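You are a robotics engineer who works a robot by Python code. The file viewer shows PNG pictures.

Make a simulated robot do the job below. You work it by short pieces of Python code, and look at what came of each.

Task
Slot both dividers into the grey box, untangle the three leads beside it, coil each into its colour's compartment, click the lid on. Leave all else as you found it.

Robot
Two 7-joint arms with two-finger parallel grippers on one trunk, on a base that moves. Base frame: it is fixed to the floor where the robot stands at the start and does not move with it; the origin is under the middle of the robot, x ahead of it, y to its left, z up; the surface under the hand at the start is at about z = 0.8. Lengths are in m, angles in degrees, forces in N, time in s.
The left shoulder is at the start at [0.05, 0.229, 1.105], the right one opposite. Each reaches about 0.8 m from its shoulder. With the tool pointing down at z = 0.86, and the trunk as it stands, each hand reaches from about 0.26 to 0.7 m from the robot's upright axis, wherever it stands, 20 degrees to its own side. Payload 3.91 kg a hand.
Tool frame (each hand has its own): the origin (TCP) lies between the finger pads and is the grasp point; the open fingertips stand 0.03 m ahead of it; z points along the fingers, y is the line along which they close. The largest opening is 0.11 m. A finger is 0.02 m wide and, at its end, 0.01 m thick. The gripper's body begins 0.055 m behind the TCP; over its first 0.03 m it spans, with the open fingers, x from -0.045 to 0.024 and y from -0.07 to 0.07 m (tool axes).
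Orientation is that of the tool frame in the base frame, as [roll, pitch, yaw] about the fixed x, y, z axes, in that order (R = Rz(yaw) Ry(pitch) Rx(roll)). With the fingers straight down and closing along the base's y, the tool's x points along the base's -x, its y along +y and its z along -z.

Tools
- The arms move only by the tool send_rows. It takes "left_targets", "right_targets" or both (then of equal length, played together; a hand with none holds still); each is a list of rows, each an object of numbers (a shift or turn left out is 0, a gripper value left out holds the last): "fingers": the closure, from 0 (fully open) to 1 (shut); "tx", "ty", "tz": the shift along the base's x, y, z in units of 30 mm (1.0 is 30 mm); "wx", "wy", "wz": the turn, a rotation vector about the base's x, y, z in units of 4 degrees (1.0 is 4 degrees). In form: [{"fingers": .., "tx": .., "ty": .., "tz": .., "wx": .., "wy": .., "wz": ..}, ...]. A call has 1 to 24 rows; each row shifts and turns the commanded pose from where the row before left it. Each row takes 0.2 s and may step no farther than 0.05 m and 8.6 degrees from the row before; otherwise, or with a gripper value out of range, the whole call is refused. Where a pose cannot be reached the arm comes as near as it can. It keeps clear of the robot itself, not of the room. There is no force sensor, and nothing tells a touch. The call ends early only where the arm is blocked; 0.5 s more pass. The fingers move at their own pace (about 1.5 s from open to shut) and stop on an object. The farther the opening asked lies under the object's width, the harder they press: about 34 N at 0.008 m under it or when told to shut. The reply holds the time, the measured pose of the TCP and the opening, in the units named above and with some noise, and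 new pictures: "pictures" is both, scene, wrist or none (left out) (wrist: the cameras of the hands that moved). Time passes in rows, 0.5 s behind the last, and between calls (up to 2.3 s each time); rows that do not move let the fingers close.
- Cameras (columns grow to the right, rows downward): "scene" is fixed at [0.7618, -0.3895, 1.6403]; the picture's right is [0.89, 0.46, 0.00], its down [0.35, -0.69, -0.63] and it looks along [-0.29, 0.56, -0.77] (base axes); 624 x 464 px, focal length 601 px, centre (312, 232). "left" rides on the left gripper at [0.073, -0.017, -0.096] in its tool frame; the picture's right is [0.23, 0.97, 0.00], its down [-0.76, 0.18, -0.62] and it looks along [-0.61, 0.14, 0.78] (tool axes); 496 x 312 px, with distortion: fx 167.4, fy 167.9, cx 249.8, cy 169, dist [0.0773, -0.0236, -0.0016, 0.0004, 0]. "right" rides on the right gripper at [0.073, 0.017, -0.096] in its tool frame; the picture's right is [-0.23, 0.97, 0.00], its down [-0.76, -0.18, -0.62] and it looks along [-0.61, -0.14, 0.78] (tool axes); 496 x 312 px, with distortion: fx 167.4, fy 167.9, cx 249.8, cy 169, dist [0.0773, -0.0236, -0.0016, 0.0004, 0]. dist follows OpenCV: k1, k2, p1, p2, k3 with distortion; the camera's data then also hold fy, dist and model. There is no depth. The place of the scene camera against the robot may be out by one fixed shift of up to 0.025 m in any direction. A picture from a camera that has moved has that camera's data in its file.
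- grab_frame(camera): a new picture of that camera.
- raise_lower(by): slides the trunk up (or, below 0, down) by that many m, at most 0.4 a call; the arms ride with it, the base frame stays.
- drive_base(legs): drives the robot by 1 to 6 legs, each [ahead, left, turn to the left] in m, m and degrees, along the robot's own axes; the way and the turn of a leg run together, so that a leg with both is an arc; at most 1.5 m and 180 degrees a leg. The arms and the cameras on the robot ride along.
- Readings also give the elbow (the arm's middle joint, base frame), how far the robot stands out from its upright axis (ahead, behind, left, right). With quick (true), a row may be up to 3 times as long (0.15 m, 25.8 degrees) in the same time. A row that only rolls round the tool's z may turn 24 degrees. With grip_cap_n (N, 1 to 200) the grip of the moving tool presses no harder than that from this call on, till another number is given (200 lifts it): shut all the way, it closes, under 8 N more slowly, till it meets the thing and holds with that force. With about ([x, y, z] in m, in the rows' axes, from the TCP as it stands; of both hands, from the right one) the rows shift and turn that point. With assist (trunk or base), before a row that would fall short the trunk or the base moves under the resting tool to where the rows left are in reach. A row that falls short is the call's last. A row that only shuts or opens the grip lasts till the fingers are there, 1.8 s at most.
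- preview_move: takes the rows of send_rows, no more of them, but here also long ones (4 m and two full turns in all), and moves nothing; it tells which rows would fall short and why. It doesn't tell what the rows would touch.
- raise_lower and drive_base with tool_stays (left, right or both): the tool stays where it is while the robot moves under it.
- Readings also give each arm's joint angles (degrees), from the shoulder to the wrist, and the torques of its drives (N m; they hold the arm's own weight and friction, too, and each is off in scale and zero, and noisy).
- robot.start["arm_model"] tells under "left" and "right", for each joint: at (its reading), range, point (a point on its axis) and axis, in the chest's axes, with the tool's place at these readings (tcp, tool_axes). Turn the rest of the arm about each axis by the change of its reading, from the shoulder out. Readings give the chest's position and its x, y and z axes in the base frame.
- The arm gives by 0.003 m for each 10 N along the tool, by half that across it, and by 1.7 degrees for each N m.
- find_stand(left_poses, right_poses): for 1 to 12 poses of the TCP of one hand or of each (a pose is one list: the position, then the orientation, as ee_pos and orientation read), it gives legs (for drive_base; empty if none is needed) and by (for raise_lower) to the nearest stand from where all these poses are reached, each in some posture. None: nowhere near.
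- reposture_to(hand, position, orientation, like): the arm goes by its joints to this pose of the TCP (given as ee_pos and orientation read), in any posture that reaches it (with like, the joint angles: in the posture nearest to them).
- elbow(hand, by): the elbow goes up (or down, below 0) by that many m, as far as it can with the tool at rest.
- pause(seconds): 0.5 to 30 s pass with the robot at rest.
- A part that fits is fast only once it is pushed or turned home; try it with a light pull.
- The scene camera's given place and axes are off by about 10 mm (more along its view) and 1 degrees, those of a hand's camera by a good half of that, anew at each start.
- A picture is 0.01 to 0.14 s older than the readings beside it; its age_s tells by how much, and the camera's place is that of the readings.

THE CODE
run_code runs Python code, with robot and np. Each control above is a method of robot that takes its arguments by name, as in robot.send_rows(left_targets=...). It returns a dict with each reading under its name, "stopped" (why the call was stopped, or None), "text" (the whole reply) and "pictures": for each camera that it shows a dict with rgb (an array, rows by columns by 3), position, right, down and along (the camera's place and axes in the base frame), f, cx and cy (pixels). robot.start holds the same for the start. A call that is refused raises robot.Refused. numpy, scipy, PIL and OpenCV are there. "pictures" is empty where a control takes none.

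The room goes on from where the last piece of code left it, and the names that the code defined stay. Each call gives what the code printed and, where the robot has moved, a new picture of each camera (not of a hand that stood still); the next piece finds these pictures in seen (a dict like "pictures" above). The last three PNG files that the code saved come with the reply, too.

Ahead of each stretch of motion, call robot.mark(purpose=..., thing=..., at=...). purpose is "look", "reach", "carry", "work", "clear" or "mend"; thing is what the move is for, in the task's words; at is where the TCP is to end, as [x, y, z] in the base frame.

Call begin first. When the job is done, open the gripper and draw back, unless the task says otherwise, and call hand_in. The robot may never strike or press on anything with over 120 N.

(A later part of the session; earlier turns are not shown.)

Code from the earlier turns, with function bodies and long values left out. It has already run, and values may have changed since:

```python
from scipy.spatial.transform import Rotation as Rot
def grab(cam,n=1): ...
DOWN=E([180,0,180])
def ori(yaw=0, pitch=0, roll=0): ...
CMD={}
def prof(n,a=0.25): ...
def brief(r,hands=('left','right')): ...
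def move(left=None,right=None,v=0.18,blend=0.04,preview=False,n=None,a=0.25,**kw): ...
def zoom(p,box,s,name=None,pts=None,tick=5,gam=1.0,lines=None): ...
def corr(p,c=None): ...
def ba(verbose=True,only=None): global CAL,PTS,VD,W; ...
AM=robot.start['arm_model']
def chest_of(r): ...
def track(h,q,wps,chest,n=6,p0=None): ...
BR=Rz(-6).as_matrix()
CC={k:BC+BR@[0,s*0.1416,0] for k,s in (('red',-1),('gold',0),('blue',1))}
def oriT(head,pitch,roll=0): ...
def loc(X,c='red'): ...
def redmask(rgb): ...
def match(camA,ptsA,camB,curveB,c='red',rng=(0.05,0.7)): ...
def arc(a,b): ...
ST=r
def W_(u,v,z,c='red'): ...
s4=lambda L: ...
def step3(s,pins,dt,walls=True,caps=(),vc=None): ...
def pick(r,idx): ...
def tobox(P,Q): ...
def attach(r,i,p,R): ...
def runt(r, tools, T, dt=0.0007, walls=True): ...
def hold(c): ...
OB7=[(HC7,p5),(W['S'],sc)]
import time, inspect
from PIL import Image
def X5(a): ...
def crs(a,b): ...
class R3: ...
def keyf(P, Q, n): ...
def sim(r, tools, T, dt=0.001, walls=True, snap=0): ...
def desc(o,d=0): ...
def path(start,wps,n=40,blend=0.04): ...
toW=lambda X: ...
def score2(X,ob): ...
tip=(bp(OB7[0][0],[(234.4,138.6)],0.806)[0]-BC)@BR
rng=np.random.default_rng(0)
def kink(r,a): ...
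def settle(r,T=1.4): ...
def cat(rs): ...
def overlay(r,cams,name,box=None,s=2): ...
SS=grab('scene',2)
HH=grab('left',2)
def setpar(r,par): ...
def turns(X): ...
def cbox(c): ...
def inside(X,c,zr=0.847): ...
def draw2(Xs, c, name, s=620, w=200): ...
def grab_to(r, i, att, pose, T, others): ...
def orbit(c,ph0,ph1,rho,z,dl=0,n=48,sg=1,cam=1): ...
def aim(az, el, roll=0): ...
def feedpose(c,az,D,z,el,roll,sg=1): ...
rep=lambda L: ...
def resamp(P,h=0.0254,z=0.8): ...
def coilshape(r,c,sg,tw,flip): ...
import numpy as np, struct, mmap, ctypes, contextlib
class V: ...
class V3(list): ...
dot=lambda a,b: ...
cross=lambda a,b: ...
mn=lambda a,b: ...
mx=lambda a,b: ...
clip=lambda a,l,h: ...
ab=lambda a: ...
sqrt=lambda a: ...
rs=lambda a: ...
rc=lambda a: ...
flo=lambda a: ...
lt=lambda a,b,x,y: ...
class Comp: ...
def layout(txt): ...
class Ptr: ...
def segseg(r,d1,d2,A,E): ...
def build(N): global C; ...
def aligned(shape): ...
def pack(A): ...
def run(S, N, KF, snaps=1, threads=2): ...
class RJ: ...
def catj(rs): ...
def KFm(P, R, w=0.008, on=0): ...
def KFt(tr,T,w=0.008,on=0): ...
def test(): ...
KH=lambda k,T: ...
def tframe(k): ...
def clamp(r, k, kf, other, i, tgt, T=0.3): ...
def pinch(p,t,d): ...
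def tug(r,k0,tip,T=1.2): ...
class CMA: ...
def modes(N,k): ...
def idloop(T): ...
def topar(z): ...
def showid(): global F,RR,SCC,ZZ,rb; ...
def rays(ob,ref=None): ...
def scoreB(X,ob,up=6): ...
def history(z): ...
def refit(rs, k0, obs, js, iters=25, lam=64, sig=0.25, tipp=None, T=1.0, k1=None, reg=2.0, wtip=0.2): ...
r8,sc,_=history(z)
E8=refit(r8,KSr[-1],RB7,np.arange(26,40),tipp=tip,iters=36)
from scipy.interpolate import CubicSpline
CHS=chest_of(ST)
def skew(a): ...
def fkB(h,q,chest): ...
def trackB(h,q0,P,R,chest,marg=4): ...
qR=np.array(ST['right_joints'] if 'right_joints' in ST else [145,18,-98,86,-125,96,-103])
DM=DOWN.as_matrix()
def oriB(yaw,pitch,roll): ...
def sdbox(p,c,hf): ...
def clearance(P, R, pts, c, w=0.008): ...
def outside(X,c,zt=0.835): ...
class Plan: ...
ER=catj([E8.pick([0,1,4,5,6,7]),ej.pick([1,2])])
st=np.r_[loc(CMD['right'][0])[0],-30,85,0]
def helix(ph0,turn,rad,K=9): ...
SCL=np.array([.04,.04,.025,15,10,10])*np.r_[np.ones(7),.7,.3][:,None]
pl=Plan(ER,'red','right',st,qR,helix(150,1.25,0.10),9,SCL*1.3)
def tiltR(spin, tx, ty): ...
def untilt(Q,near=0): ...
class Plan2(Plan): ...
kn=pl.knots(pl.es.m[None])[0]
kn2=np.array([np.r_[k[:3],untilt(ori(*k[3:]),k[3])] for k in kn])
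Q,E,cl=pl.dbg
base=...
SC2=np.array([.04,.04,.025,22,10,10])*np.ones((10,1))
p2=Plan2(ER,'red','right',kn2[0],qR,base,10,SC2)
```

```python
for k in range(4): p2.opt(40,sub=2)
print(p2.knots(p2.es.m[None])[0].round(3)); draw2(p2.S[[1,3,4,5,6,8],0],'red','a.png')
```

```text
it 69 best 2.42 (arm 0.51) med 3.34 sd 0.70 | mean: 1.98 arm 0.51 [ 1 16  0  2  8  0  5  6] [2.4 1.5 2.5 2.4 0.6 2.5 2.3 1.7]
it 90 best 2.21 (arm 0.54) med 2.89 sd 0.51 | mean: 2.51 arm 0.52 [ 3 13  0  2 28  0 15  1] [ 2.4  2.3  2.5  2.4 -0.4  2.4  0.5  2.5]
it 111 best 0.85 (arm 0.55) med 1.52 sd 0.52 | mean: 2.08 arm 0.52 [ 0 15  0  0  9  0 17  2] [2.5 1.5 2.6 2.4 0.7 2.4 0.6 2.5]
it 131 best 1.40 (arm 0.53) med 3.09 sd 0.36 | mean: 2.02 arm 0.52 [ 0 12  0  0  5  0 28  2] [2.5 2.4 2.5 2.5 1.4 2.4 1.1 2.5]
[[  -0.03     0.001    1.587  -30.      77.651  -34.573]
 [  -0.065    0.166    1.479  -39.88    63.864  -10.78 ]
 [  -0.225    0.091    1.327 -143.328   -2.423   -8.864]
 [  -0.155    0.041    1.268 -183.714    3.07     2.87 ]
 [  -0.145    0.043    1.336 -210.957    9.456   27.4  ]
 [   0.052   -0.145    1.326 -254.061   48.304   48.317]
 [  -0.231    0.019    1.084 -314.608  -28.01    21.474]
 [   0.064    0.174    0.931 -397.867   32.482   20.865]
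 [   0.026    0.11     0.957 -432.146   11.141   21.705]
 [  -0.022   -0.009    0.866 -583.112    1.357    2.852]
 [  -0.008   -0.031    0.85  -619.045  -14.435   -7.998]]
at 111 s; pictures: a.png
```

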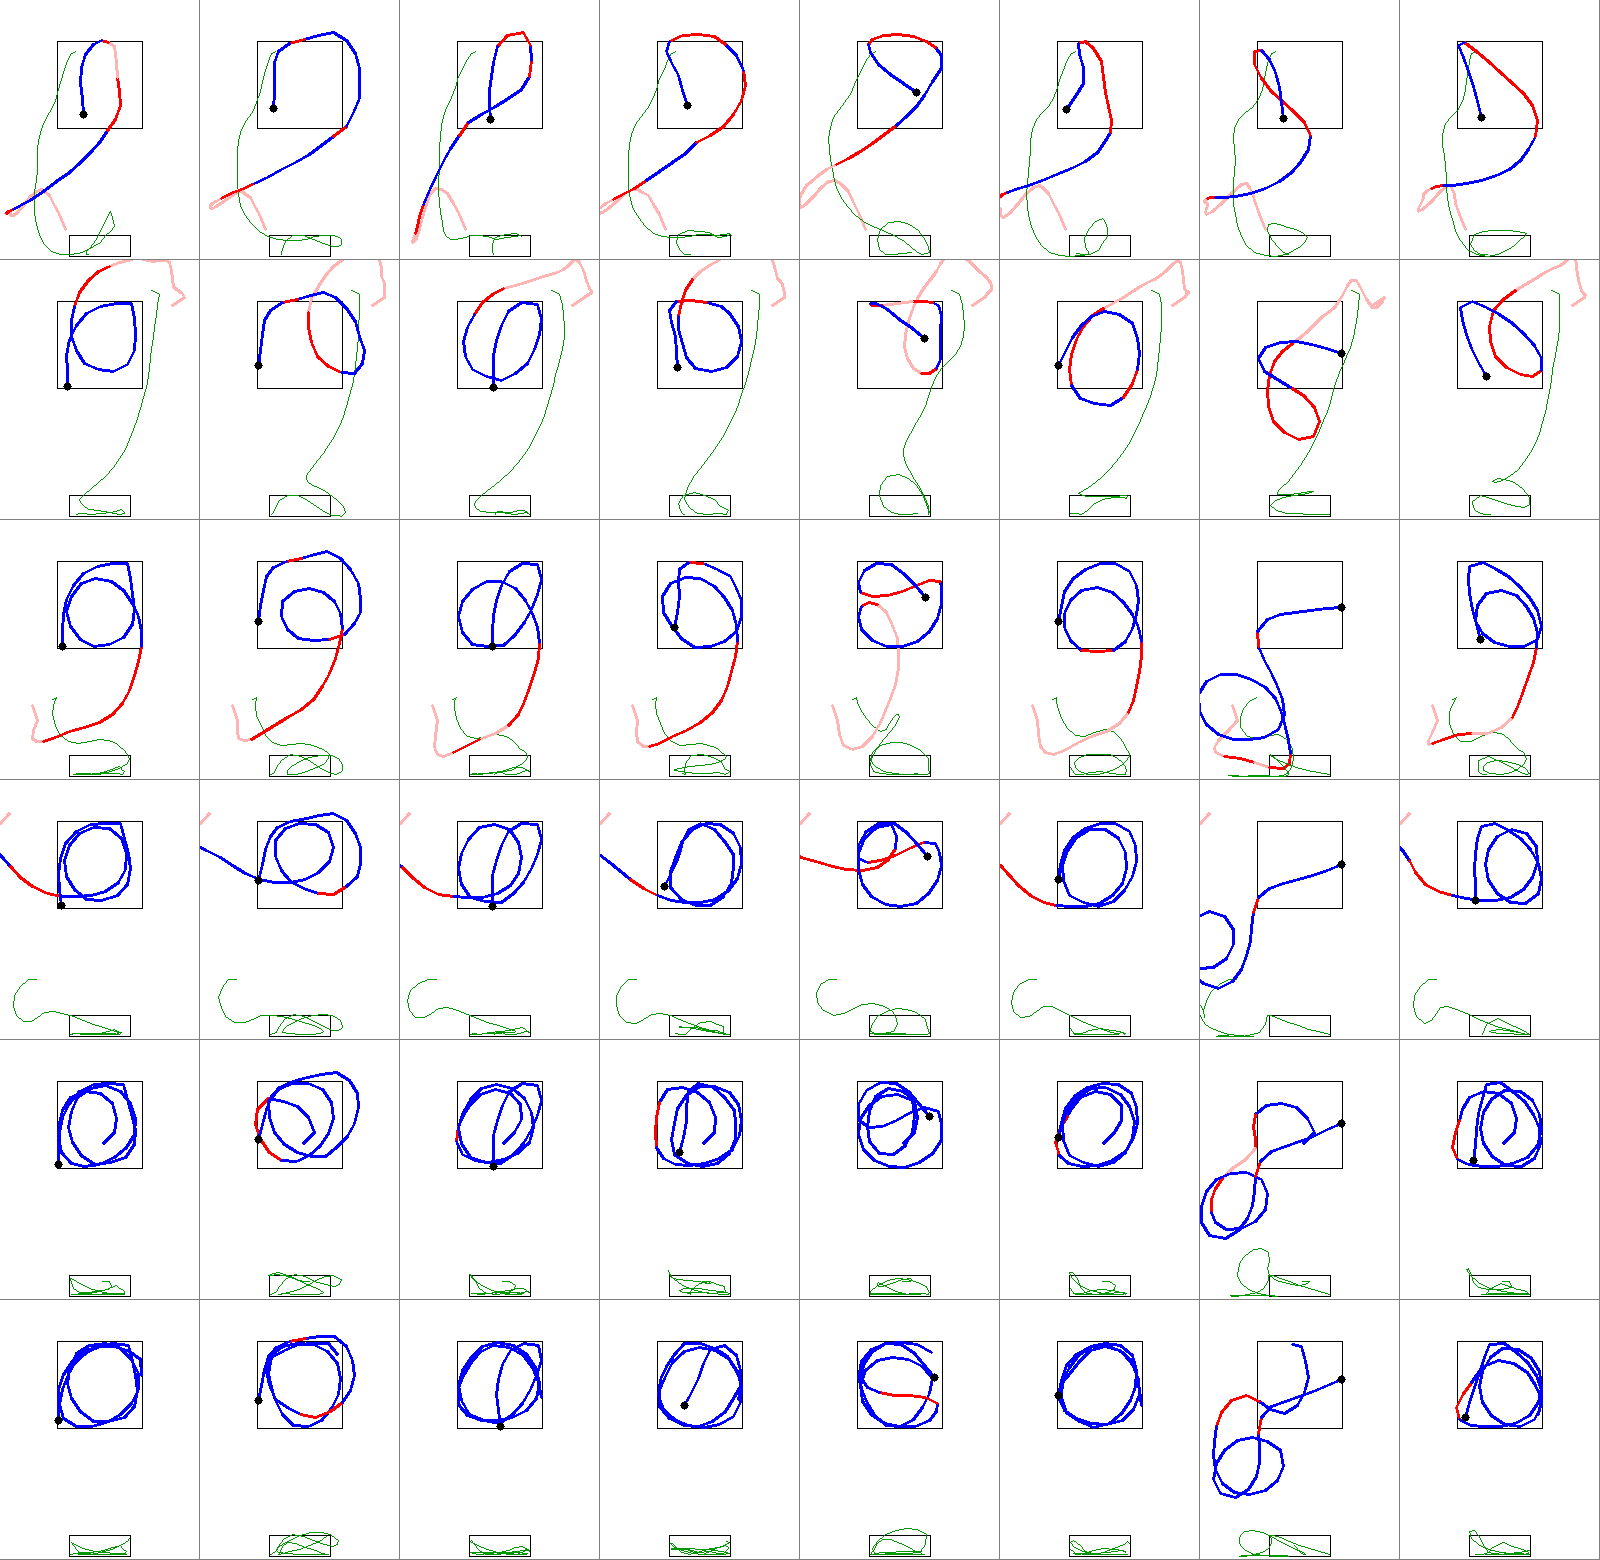

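```python
def solveq(h,P,w,q0,chest):
    # P (B,3) TCP, w (B,4): J3,J5,J6,J7 -> joints
    lo,hi=np.array(AM[h]['range']).T; q=np.array(np.broadcast_to(q0,(len(P),7)),float); q[:,[2,4,5,6]]=w; ix=[0,1,3]
    for it in range(9):
        x,R,pts,ax=fkB(h,q,chest); Jm=np.cross(ax[:,ix],x[:,None]-pts[:,ix]); dq=np.degrees(np.linalg.solve(Jm@Jm.swapaxes(1,2)+2e-4*np.eye(3),Jm@(P-x)[...,None])[...,0])
        q[:,ix]=np.clip(q[:,ix]+dq*np.minimum(1,25/(abs(dq).max(1,keepdims=True)+1e-9)),lo[ix]+5,hi[ix]-5)
    return q
class Plan3(Plan2):
    # knots: u,v,z of the TCP, J3,J5,J6,J7
    keep=None; marg=np.array([6,6,8,6,7,7,7]); chest=None
    def __init__(s,ens,c,h,q0,base,T,scale,final=True,qg=None):
        s.__dict__.update(locals()); K=len(base); s.n=n=int(round(T/0.05)); s.Bm=CubicSpline(np.linspace(0,1,K+1),np.eye(K+1),bc_type='natural')(prof(n,min(.25,0.7/T))); s.wi=1.0; s.wt=0.; s.other=None; s.chest=CHS; s.q0=np.array(q0,float); s.dP=np.zeros(3); s.dR=np.eye(3)
        s.qg=solveq(h,s.toP(base),base[:,3:],q0 if qg is None else qg,s.chest); s.lo,s.hi=np.array(AM[h]['range']).T
    def toP(s,k): return CC[s.c]*[1,1,0]+k[...,:3]@BR.T
    def knots(s,z): return s.base+z.reshape(len(z),-1,7)*s.scale
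    def joints(s,z):
        k=s.knots(z); B,K=k.shape[:2]; q=solveq(s.h,s.toP(k).reshape(-1,3),k[...,3:].reshape(-1,4),np.tile(s.qg,(B,1)),s.chest).reshape(B,K,7)
        return s.Bm@np.concatenate([np.broadcast_to(s.q0,(B,1,7)),q],1)
    def poses(s,z):
        s.Q=Q=s.joints(z); B,n=Q.shape[:2]; x,R,pts,ax=fkB(s.h,Q.reshape(-1,7),s.chest); s.PT=pts.reshape(B,n,7,3); fade=np.exp(-np.arange(n)/20)[:,None]
        return x.reshape(B,n,3)+s.dP*fade,R.reshape(B,n,3,3)
    def armcost(s,z,P,R):
        Q=s.Q; cl=clearance(P[:,2::2],R[:,2::2],s.PT[:,2::2],s.c); PT=s.PT[:,2::2]; c0=s.chest[0]; hp=P[:,2::2]
        body=np.minimum.reduce([np.linalg.norm((a-c0)[...,:2]*[1,.85],axis=-1)-r_+np.maximum(0,a[...,2]-1.5) for a,r_ in ((hp,.25),(PT[:,:,5],.23),(PT[:,:,3],.21))]); cl=np.minimum(cl,body)
        if s.keep is not None:
            for a,r_ in ((hp,.04),(hp-R[:,2::2,:,2]*.1,.11),(PT[:,:,5],.06)): cl=np.minimum(cl,(np.linalg.norm(a[:,:,None]-s.keep[:,:3],axis=-1)-s.keep[:,3]-r_).min(-1))
        lim=np.maximum(0,np.maximum(Q-(s.hi-s.marg),s.lo+s.marg-Q))[:,4:]; s.dbg=(cl,lim); L=np.linalg.norm(np.diff(P,axis=1),axis=2).sum(1)
        return 0.1*lim.sum(2).mean(1)+0.03*lim.max((1,2))+300*np.maximum(0,-cl).mean(1)+20*np.maximum(0,-cl).max(1)+0.1*L+0.0002*abs(np.diff(Q,axis=1)).sum((1,2))+0.0003*np.maximum(0,abs(Q[...,2]+115)-20).mean(1)**2
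qR=np.array(ST['right_joint angles'],float); qL=np.array(ST['left_joint angles'],float); print(qR,qL,ST["left joints allow a turn about the tool's z of"])
k2=p2.knots(p2.es.m[None])[0]
base=np.c_[k2[1:,:3],[[-92,-110,90,-90],[-97,-70,98,10],[-97,-60,90,55],[-109,-51,65,90],[-115,-50,50,130],[-115,-10,35,140],[-118,45,-10,150],[-120,90,-50,150],[-122,120,-68,160],[-122,125,-70,163]]]
SC3=np.array([.035,.035,.022,6,15,12,15])*np.ones((10,1)); SC3[-1,:3]=[.01,.01,.004]; SC3[-2,:3]*=.5; SC3[-2:,4:]*=.5
p3=Plan3(ER,'red','right',qR,base,10,SC3); p3.sched=[(3,24),(4,18),(5,14),(7,0)]
def showplan(p,z=None,step=20):
    z=p.es.m if z is None else z; P,R=p.poses(z[None]); sp=0
    for k in range(0,p.n+1,2):
        u=untilt(Rot.from_matrix(R[0,k]),sp); sp=u[0]
        if k%step==0 or k==p.n: print(k,loc(P[0,k],p.c)[0],u.round(),p.Q[0,k].round())
    p.armcost(z[None],P,R); print('clear',p.dbg[0].min().round(3),'at',p.dbg[0].argmin()*2+2,'lim',p.dbg[1].max((0,1)).round())
showplan(p3,np.zeros(70))
for k in range(3): p3.opt(40,lam=96,sub=2)
```

```text
[ 144.9   17.8  -97.9   85.9 -124.5   95.7 -102.5] [  80.7   32.3 -121.4  113.    -5.9  -29.9  -89.4] [120.0, -320.0]
0 [-0.029  0.001  1.589] [-30.  78. -35.] [ 145.   18.  -98.   86. -124.   96. -102.]
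20 [-0.026  0.123  1.518] [-10.  74. -12.] [ 138.    8.  -93.   84. -118.   90. -103.]
40 [-0.207  0.123  1.35 ] [-73.  50. -19.] [152.   3. -96. 113. -78.  97. -12.]
60 [-0.166  0.048  1.275] [-158.    5.   -3.] [127.  26. -96. 107. -61.  93.  51.]
80 [-0.154  0.044  1.324] [-205.   13.   22.] [ 142.   39. -108.  112.  -51.   67.   87.]
100 [ 0.052 -0.145  1.326] [-297.   37.   37.] [ 128.   56. -115.   84.  -50.   50.  130.]
120 [-0.226  0.03   1.074] [-348.   -8.   77.] [  81.   65. -115.  123.   -6.   33.  141.]
140 [0.083 0.184 0.944] [-422.   36.   32.] [  81.    4. -118.   61.   53.  -17.  150.]
160 [0.007 0.077 0.941] [-459.    6.    3.] [  90.    9. -120.   68.   99.  -56.  152.]
180 [-0.023 -0.024  0.852] [-505.  -18.    7.] [  76.   12. -122.   43.  124.  -70.  162.]
200 [-0.008 -0.031  0.85 ] [-510.  -17.    8.] [  75.   10. -122.   38.  125.  -70.  163.]
clear -0.04 at 42 lim [0. 0. 0. 0. 0. 0. 0.]
it 19 best 0.93 (arm 0.72) med 3.51 sd 0.98 | mean: 3.39 arm 0.54 [ 4 35 11  9 11 12 25  2] [ 2.2 -0.7  0.5  1.4  1.2  2.3  1.3  1.5]
it 39 best 3.22 (arm 0.71) med 4.53 sd 0.61 | mean: 2.86 arm 0.57 [ 2 12  4  1 19  4 27  0] [ 2.3  2.1  2.4  2.5  0.2  2.3 -0.5  1.7]
it 58 best 2.21 (arm 0.56) med 4.00 sd 0.45 | mean: 2.32 arm 0.56 [ 1 11  3  5  7 16  8  0] [1.6 2.2 2.4 1.7 1.2 1.3 0.6 1.6]
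at 111 s; pictures: none, as the robot has not moved
```

```python
HC=corr(HH); print(loc(HC['position']))
tg=(W_(-0.04,0.37,1.02),oriT(-88,72))
q=track('left',qL,[tg],CHS)
move(left=[tg],preview=True)
cp=tg[0]+tg[1].apply([0.073,-0.017,-0.096]); print(loc(cp))
a=HC['position']-W_(0.04,0,0.87); b=cp-W_(0.04,0,0.87); print(np.degrees(np.arccos(a@b/np.linalg.norm(a)/np.linalg.norm(b))))
```

```text
[[-0.113  0.151  1.083]]
[0.711 0.191 1.02 ] [  66.   61.  -93.   75.  -13.   61. -110.] elb [0.45 0.45 1.21] err 0.0
11 rows: every row is in reach
[[-0.033  0.44   1.119]]
32.3666758614978
at 111 s; pictures: scene
```

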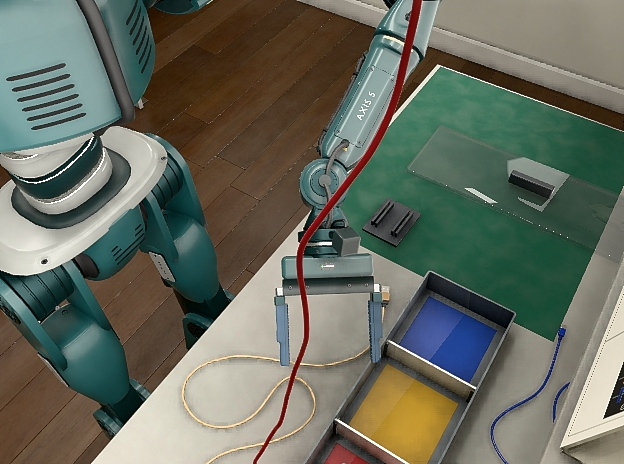

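```python
tg=(W_(-0.015,0.335,1.085),oriT(-90,61))
q=track('left',qL,[tg],CHS); H7=HH
robot.mark(purpose='clear',thing='red lead',at=tg[0].tolist())
move(left=[tg])
SS=grab('scene',2); HH=grab('left',4); HC=corr(HH); print(loc(HC['position']))
Image.fromarray(zoom(HH,(140,0,360,215),7,gam=.8)).save('a.png')
overlay(ER,[(HC,HH)],'b.png',s=4)
```

```text
[0.732 0.154 1.085] [  99.   55. -123.   81.  -10.   55. -100.] elb [0.48 0.43 1.3 ] err 0.0
t 114.1 stopped None
Traceback (most recent call last):
  File "code99", line 4, in <module>
    move(left=[tg])
    ~~~~^^^^^^^^^^^
  File "code7", line 75, in move
    return play({h:samples(d,n,a) for h,d in D.items()},preview,**kw)
  File "code7", line 70, in play
    if not quiet: brief(r,tuple(tr))
                  ~~~~~^^^^^^^^^^^^^
  File "code7", line 56, in brief
    print(h,r[h+'_ee_pos'],r[h+'_orientation'],'open',r[h+'_opening'],'err mm',np.round((np.array(r[h+'_ee_pos'])-CMD[h][0])*1000,1),'deg',np.round((E(r[h+'_orientation'])*CMD[h][1].inv()).as_rotvec(degrees=True),1))
                                                                                                                                                     ~^^^^^^^^^^^^^^^^^^^^^
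TypeError: 'numpy.ndarray' object is not callable
at 114 s; pictures: scene, left
```

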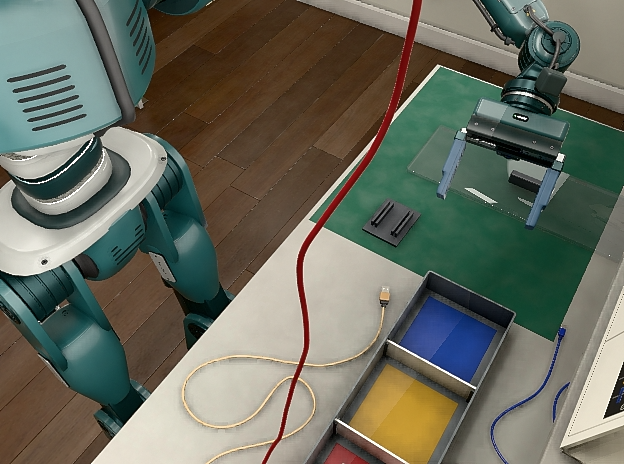

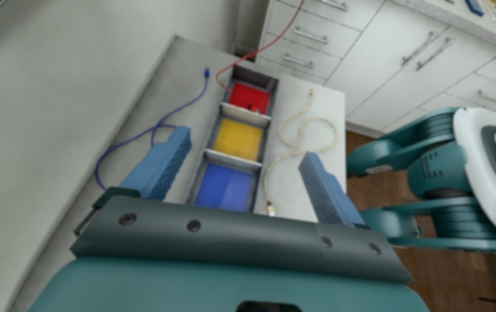

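```python
def E(o): return Rot.from_euler('xyz',o,degrees=True)
import dis
def gl(f):
    out=set(); cs=[f.__code__]
    while cs:
        c=cs.pop(); out|={i.argval for i in dis.get_instructions(c) if i.opname=='LOAD_GLOBAL'}; cs+=[k for k in c.co_consts if hasattr(k,'co_code')]
    return out
names=set()
for nm in 'grab corr proj ray bp tri match tool_of ownc ortho zoom side look boxfit loc W_ sync ori oriT fing move play part grip fk ik track chest_of brief dense samples torows prof smooth'.split():
    f=globals()[nm]; assert callable(f),nm; names|=gl(f)
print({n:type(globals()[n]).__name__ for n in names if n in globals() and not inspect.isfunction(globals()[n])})
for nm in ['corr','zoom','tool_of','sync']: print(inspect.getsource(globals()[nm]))
brief(ST,('left','right')); print(ST['left_joint angles'],ST['right_joint angles'],chest_of(ST)[0])
SS_old=SS; SS=grab('scene',2); HH=grab('left',4); HC=corr(HH); print(loc(HC['position']))
Image.fromarray(zoom(HH,(170,0,340,170),7,gam=.8)).save('a.png')
Image.fromarray((SS_old['rgb']//2+SS['rgb']//2)).resize((1248,928),Image.BICUBIC).crop((400,0,1000,928)).save('b.png')
```

```text
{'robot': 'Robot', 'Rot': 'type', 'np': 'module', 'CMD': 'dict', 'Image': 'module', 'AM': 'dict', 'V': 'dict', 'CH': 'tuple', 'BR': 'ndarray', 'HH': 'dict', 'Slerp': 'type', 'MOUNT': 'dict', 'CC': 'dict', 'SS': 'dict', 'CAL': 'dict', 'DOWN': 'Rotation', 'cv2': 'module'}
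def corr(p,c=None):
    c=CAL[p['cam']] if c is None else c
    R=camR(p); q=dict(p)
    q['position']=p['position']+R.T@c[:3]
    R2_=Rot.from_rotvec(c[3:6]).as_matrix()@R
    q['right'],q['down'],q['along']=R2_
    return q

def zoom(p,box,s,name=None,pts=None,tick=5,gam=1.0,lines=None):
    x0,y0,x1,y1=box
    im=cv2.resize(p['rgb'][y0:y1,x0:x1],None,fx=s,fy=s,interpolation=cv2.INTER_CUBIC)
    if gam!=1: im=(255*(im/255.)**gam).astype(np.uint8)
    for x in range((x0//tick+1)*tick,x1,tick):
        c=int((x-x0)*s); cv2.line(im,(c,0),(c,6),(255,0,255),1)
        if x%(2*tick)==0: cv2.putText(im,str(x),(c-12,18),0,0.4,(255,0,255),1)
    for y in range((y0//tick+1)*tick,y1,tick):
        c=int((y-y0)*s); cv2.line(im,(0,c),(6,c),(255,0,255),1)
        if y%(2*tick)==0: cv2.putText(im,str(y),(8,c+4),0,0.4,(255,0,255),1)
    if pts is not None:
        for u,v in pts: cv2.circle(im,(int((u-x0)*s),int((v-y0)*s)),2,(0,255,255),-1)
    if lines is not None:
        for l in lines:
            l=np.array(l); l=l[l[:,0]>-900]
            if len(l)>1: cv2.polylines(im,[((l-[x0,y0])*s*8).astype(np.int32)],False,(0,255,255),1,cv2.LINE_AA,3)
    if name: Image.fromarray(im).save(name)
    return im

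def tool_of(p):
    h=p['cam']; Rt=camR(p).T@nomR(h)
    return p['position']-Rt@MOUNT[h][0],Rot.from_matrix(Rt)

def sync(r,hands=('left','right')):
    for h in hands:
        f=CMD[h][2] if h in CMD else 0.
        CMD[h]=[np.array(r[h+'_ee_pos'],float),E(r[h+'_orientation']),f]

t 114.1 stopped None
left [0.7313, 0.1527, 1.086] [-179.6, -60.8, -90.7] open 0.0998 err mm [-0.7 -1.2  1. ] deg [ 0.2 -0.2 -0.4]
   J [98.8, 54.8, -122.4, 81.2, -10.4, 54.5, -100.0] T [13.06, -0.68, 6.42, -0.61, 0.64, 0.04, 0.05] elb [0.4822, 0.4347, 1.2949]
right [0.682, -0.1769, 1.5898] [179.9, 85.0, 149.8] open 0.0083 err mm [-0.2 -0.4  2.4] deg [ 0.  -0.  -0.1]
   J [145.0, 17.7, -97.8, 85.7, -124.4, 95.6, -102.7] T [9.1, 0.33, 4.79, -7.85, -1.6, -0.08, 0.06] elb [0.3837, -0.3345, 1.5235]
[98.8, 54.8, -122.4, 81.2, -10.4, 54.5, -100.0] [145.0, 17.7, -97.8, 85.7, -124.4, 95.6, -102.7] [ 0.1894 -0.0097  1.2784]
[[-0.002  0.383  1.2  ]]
at 114 s; pictures: a.png, b.png
```

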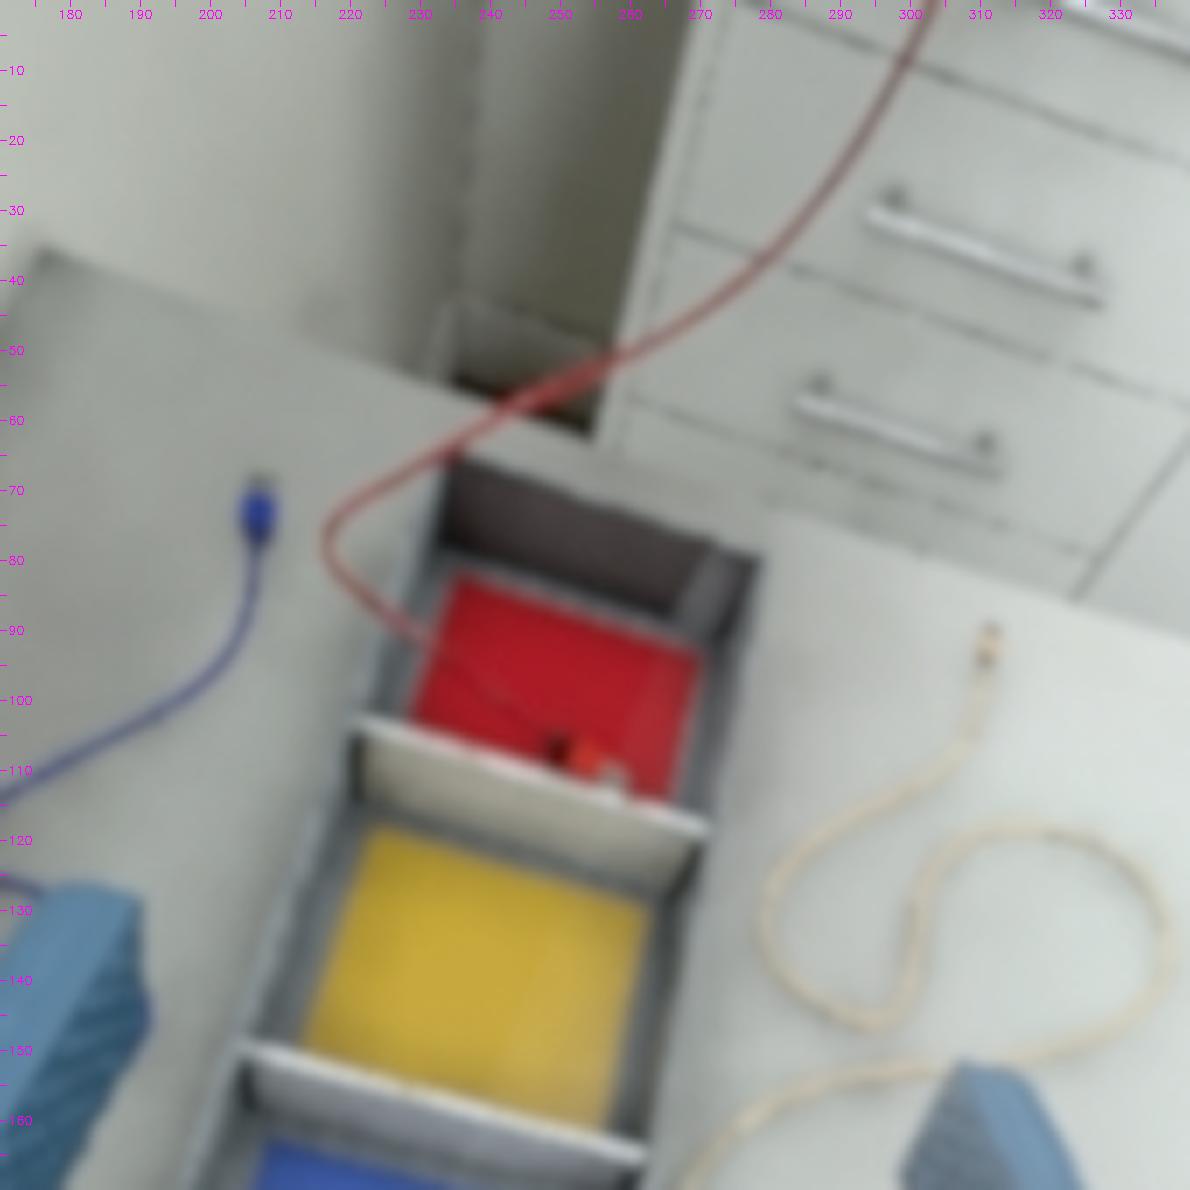

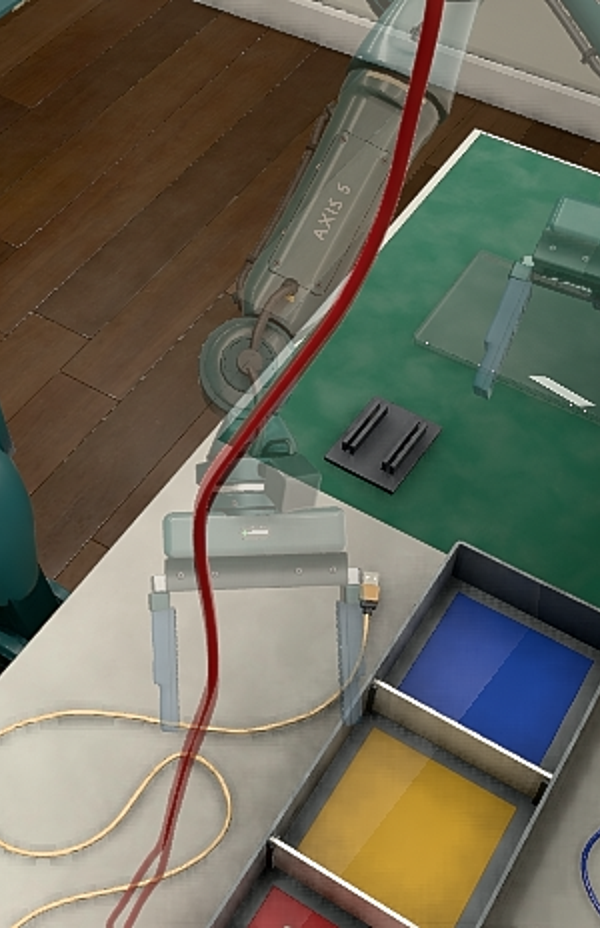

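```python
def zp(pts,x0,y0,s): return [(x0+a/s,y0+b/s) for a,b in pts]
L8=zp([(935,0),(905,62),(865,140),(815,210),(750,275),(690,320),(620,357),(520,402),(450,452),(390,485),(340,517),(327,545),(345,580),(390,617),(480,685),(555,750),(615,785)],170,0,7)
X8=match(HC,L8[3:],OB7[0][0],OB7[0][1],rng=(0.3,0.75))
m=redmask(SS['rgb']); S8=[]
for y in range(5,464,25):
    xs=np.nonzero(m[y,200:(440 if y<400 else 310)])[0]
    if len(xs): S8.append((200+np.median(xs)+.5,y+.5))
print(S8)
OB8=[(HC,L8),OB7[0],(W['S'],S8)]; RB8=rays(OB8)
print(np.array([scoreB(ER.X,[o]) for o in RB8]).round())
k0=KFt(hold((np.array(ST['right_ee_pos']),CMD['right'][1])),.05)[0]
t0=time.time(); src_=catj([ER,E8.pick([4,7]),r8.pick([0,1,2,3,5,6])]); E9=refit(src_,k0,RB8,np.arange(24,40),tipp=tip,iters=50,sig=0.2,wtip=0.1); print(time.time()-t0)
draw2(E9.X.reshape(2,8,-1,3),'red','b.png')
```

```text
(286.42857142857144, 30.0) [-0.047 -0.146  0.928] 0.1 [335.  27.]
(277.1428571428571, 39.285714285714285) [-0.032 -0.163  0.891] 0.0 [319.  41.]
(268.57142857142856, 45.714285714285715) [-0.014 -0.176  0.86 ] 0.0 [305.  48.]
(258.57142857142856, 51.0) [ 0.012 -0.182  0.832] 0.0 [291.  52.]
(244.28571428571428, 57.42857142857143) [ 0.049 -0.13   0.834] 0.0 [261.  51.]
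(234.28571428571428, 64.57142857142857) [ 0.064 -0.046  0.866] 0.1 [226.  50.]
(225.71428571428572, 69.28571428571429) [ 0.083 -0.031  0.856] 0.1 [211.  51.]
(218.57142857142856, 73.85714285714286) [ 0.098 -0.011  0.853] 0.1 [196.  53.]
(216.71428571428572, 77.85714285714286) [0.099 0.003 0.851] 0.1 [189.  57.]
(219.28571428571428, 82.85714285714286) [0.088 0.018 0.853] 0.1 [186.  66.]
(225.71428571428572, 88.14285714285714) [0.068 0.026 0.851] 0.1 [191.  78.]
(238.57142857142856, 97.85714285714286) [0.03  0.033 0.84 ] 0.1 [206. 102.]
(249.28571428571428, 107.14285714285714) [-0.005  0.028  0.814] 0.0 [223. 123.]
(257.8571428571429, 112.14285714285714) [-0.033  0.031  0.808] 0.1 [233. 137.]
[(np.float64(416.5), 5.5), (np.float64(362.5), 30.5), (np.float64(404.5), 55.5), (np.float64(400.0), 80.5), (np.float64(393.5), 105.5), (np.float64(382.0), 130.5), (np.float64(370.0), 155.5), (np.float64(352.0), 180.5), (np.float64(334.0), 205.5), (np.float64(316.0), 230.5), (np.float64(301.5), 255.5), (np.float64(300.0), 280.5), (np.float64(304.0), 305.5), (np.float64(306.5), 330.5), (np.float64(304.5), 355.5), (np.float64(294.5), 380.5), (np.float64(288.0), 405.5), (np.float64(282.0), 430.5), (np.float64(268.0), 455.5)]
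[[ 7.  6.  6.  7.  8.  6.  6.  9.]
 [10. 10.  3.  9.  7.  5.  6. 13.]
 [11. 11. 13. 10. 11. 12. 18. 15.]]
[(np.float64(8.5), [4.0, 5.0, 10.0]), (np.float64(7.2), [4.0, 2.0, 10.0]), (np.float64(6.7), [4.0, 3.0, 11.0]), (np.float64(7.1), [4.0, 3.0, 10.0]), (np.float64(8.6), [5.0, 3.0, 11.0]), (np.float64(7.2), [4.0, 5.0, 11.0]), (np.float64(9.2), [5.0, 2.0, 14.0]), (np.float64(8.6), [5.0, 2.0, 13.0]), (np.float64(6.6), [3.0, 3.0, 11.0]), (np.float64(7.7), [4.0, 5.0, 11.0]), (np.float64(9.7), [5.0, 6.0, 10.0]), (np.float64(12.0), [6.0, 8.0, 11.0]), (np.float64(12.2), [6.0, 9.0, 12.0]), (np.float64(10.0), [5.0, 4.0, 11.0]), (np.float64(12.6), [6.0, 9.0, 10.0]), (np.float64(9.9), [5.0, 4.0, 11.0])]
77.29325079917908
at 114 s; pictures: b.png
```

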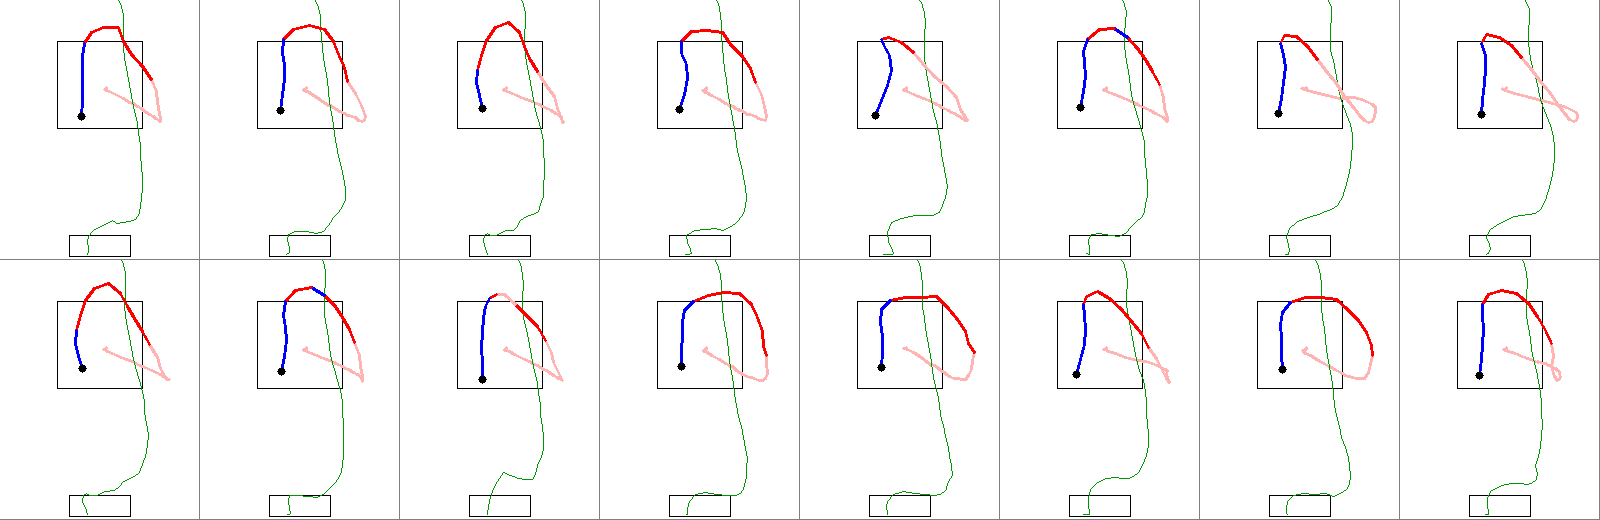

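```python
S8=[p for p in S8 if p[1]!=30.5]; OB8=[(HC,L8),OB7[0],(W['S'],S8)]; RB8=rays(OB8)
vc=W_(0.6,0.0,0.9); vs=[(vc,(X8[7:12]-vc)/np.linalg.norm(X8[7:12]-vc,axis=1,keepdims=True),0.35)]
E10=refit(E9.pick([0,1,2,3,5,8,9,11,13,15]),k0,RB8+vs,np.arange(24,40),tipp=tip,iters=45,sig=0.12,wtip=0.1)
draw2(E10.X[None],'red','b.png',w=190); print((E10.par*[1000,1,1,1,1,1,1]).round(3))
def tell(s,f):
    o=np.argsort(f)[:len(s.w)]; y=s.w@s.y[o]; s.m=s.m+s.sig*y; s.it+=1
    s.pc=(1-s.cc)*s.pc+np.sqrt(s.cc*(2-s.cc)*s.me)*y; s.C=(1-s.c1-s.cm)*s.C+s.c1*np.outer(s.pc,s.pc)+s.cm*(s.y[o].T*s.w)@s.y[o]
def opt(s,T,lam=96,sub=2,sd=(1,.5),quiet=False):
    if not hasattr(s,'es'): s.es=CMA(np.zeros(s.base.size),1,lam)
    t0=time.time(); es=s.es; ms=[]
    while time.time()-t0<T:
        es.sig*=np.interp(time.time()-t0,[0,T],sd)/es.sd.mean(); z=es.ask(); f=s.cost(z,s.ens.pick(rng.choice(len(s.ens.S),sub,replace=False)) if sub else None); tell(es,f); ms.append(np.median(f))
    f=s.cost(es.m[None]); s.f=f[0]
    if not quiet: print('it %d med %.2f | mean: %.2f arm %.2f'%(es.it,np.mean(ms[-8:]),f[0],s.ac[0]),(~inside(s.S[-1,0],s.c)).sum(-1)[:16],turns(s.S[-1,0]).round(1)[:10])
Plan3.opt=opt
CHS=chest_of(ST); qR=np.array(ST['right_joint angles'],float)
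LP,LQ=CMD['left'][:2]; KEEP=np.array([np.r_[LP+LQ.apply([0,0.055,0.01]),.03],np.r_[LP+LQ.apply([0,-0.055,0.01]),.03],np.r_[LP+LQ.apply([0,0,-0.1]),.11]]); KLEFT=KFt(hold(CMD['left']),.05,0.1,1)[0]
b3=p3.knots(p3.es.m[None])[0]; print(b3.round(2))
p4=Plan3(E10,'red','right',qR,b3,10,SC3); p4.sched=[(2,28),(3,24),(4,18),(5,14),(7,0)]; p4.keep=KEEP; p4.other=KLEFT
p4.opt(50,sd=(1,.9))
```

```text
[(np.float64(5.3), [4.0, 4.0, 3.0, 3.0]), (np.float64(3.8), [3.0, 3.0, 5.0, 1.0]), (np.float64(3.4), [3.0, 4.0, 3.0, 2.0]), (np.float64(4.1), [3.0, 4.0, 5.0, 1.0]), (np.float64(3.9), [4.0, 5.0, 4.0, 2.0]), (np.float64(3.2), [3.0, 3.0, 3.0, 2.0]), (np.float64(3.9), [3.0, 3.0, 4.0, 2.0]), (np.float64(5.2), [5.0, 6.0, 5.0, 2.0]), (np.float64(5.8), [5.0, 2.0, 3.0, 2.0]), (np.float64(5.4), [4.0, 3.0, 4.0, 1.0])]
[[1.337 0.024 0.27  1.174 1.044 0.    0.   ]
 [1.463 0.023 0.227 1.221 0.89  0.08  0.   ]
 [1.508 0.031 0.219 0.852 1.003 0.    0.5  ]
 [1.7   0.026 0.311 1.083 0.789 0.12  0.   ]
 [1.378 0.037 0.243 1.127 0.926 0.    0.   ]
 [1.508 0.031 0.219 0.852 1.003 0.    0.5  ]
 [1.378 0.037 0.243 1.127 0.926 0.    0.   ]
 [1.463 0.023 0.227 1.221 0.89  0.08  0.   ]
 [1.601 0.029 0.27  1.271 0.597 0.04  0.   ]
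 [1.805 0.037 0.29  1.    0.646 0.    1.   ]]
[[  -0.01    0.13    1.49 -105.59  -80.49   91.47  -55.24]
 [  -0.15    0.14    1.37  -94.89  -47.29   85.13  -15.96]
 [  -0.16    0.11    1.23  -95.68  -79.03   76.15   22.94]
 [  -0.06    0.06    1.36 -114.95  -57.43   58.8    80.45]
 [   0.     -0.2     1.33 -126.28  -17.59   39.25  132.82]
 [  -0.23   -0.      1.09 -125.58   -3.19   37.22  146.85]
 [   0.06    0.17    0.95 -103.86   28.28    5.54  130.46]
 [   0.05   -0.02    0.97 -130.67   41.58  -60.7   131.45]
 [   0.     -0.02    0.89 -130.11  134.36  -71.17  153.41]
 [   0.     -0.04    0.85 -122.4   134.73  -72.29  147.3 ]]
it 24 med 3.61 | mean: 2.47 arm 0.58 [ 1  5 11 11  6 10  0  0  4  0] [2.1 1.3 0.2 1.3 2.4 2.3 1.9 2.4 1.6 1.6]
at 114 s; pictures: b.png
```

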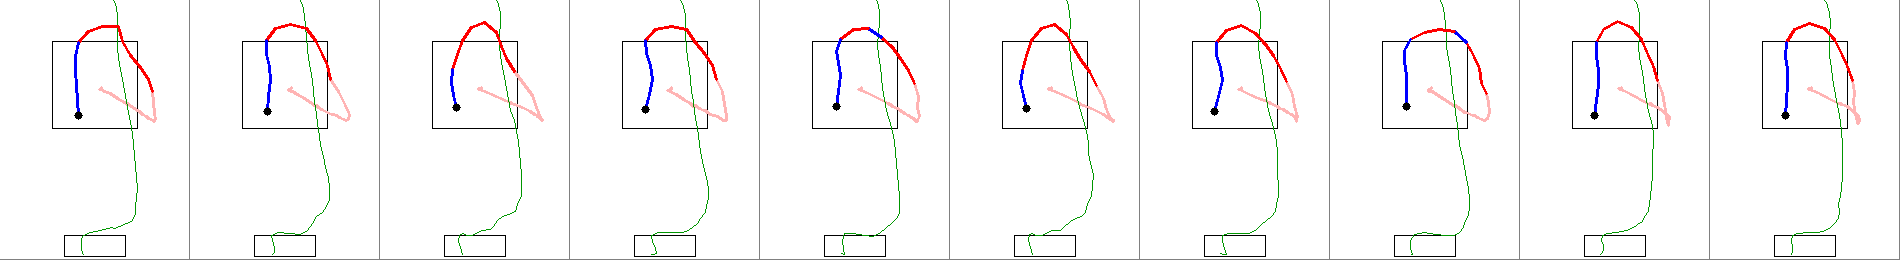

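```python
for sd in ((.9,.8),(.8,.7),(.7,.6),(.6,.5)): p4.opt(60,sd=sd)
showplan(p4); draw2(p4.S[[0,1,2,3,4,6,8],0],'red','a.png',w=190)
```

```text
it 52 med 3.32 | mean: 1.85 arm 0.59 [ 0 11  1  0  0  7  0  3  0 12] [1.7 2.2 1.5 2.1 1.6 1.2 1.7 2.3 2.2 0.6]
it 80 med 3.50 | mean: 1.99 arm 0.56 [1 9 1 0 8 4 0 1 0 5] [1.6 1.1 2.2 2.1 1.9 2.4 2.2 2.2 2.2 2.3]
it 108 med 2.98 | mean: 1.87 arm 0.60 [ 2  8  5  0  0  0  1 29  3  0] [1.9 2.1 0.2 2.2 1.7 1.4 1.5 1.5 2.2 2.3]
it 136 med 2.87 | mean: 1.85 arm 0.62 [ 0  1  4  1  7  0  1  0 15  3] [1.3 2.1 2.2 2.1 2.3 1.4 1.2 2.2 2.1 2.2]
0 [-0.032  0.002  1.591] [-30.  78. -35.] [ 145.   18.  -98.   86. -124.   96. -103.]
20 [0.029 0.126 1.511] [-25.  88.  -9.] [ 144.    5. -113.   84. -125.   71.  -73.]
40 [-0.026  0.024  1.355] [-79.  32. -11.] [ 141.   18. -114.   89.  -76.   82.  -45.]
60 [-0.207  0.226  1.23 ] [-108.  -25.    3.] [106.  -3. -87.  77. -49.  96.   5.]
80 [0.014 0.074 1.389] [-143.   65.   44.] [ 134.   37. -116.  109. -134.   28.   73.]
100 [-0.047 -0.244  1.284] [-348.   49.   61.] [ 120.   88. -113.   98.  -22.   45.  146.]
120 [-0.102  0.081  1.065] [-352.   13.   68.] [  95.   45. -125.  110.   28.   15.  114.]
140 [0.068 0.083 0.946] [-425.   41.   52.] [  71.   27. -108.   71.   66.    6.  124.]
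160 [ 0.02  -0.129  0.949] [-458.   10.   -8.] [  98.   30. -132.   79.   90.  -53.  144.]
180 [-0.02  -0.023  0.878] [-474.  -14.    6.] [  81.   15. -123.   54.  120.  -65.  137.]
200 [ 0.017 -0.045  0.845] [-460.    1.    1.] [  81.   14. -129.   55.  109.  -50.  130.]
clear 0.007 at 200 lim [0. 0. 0. 0. 0. 0. 0.]
at 114 s; pictures: a.png
```

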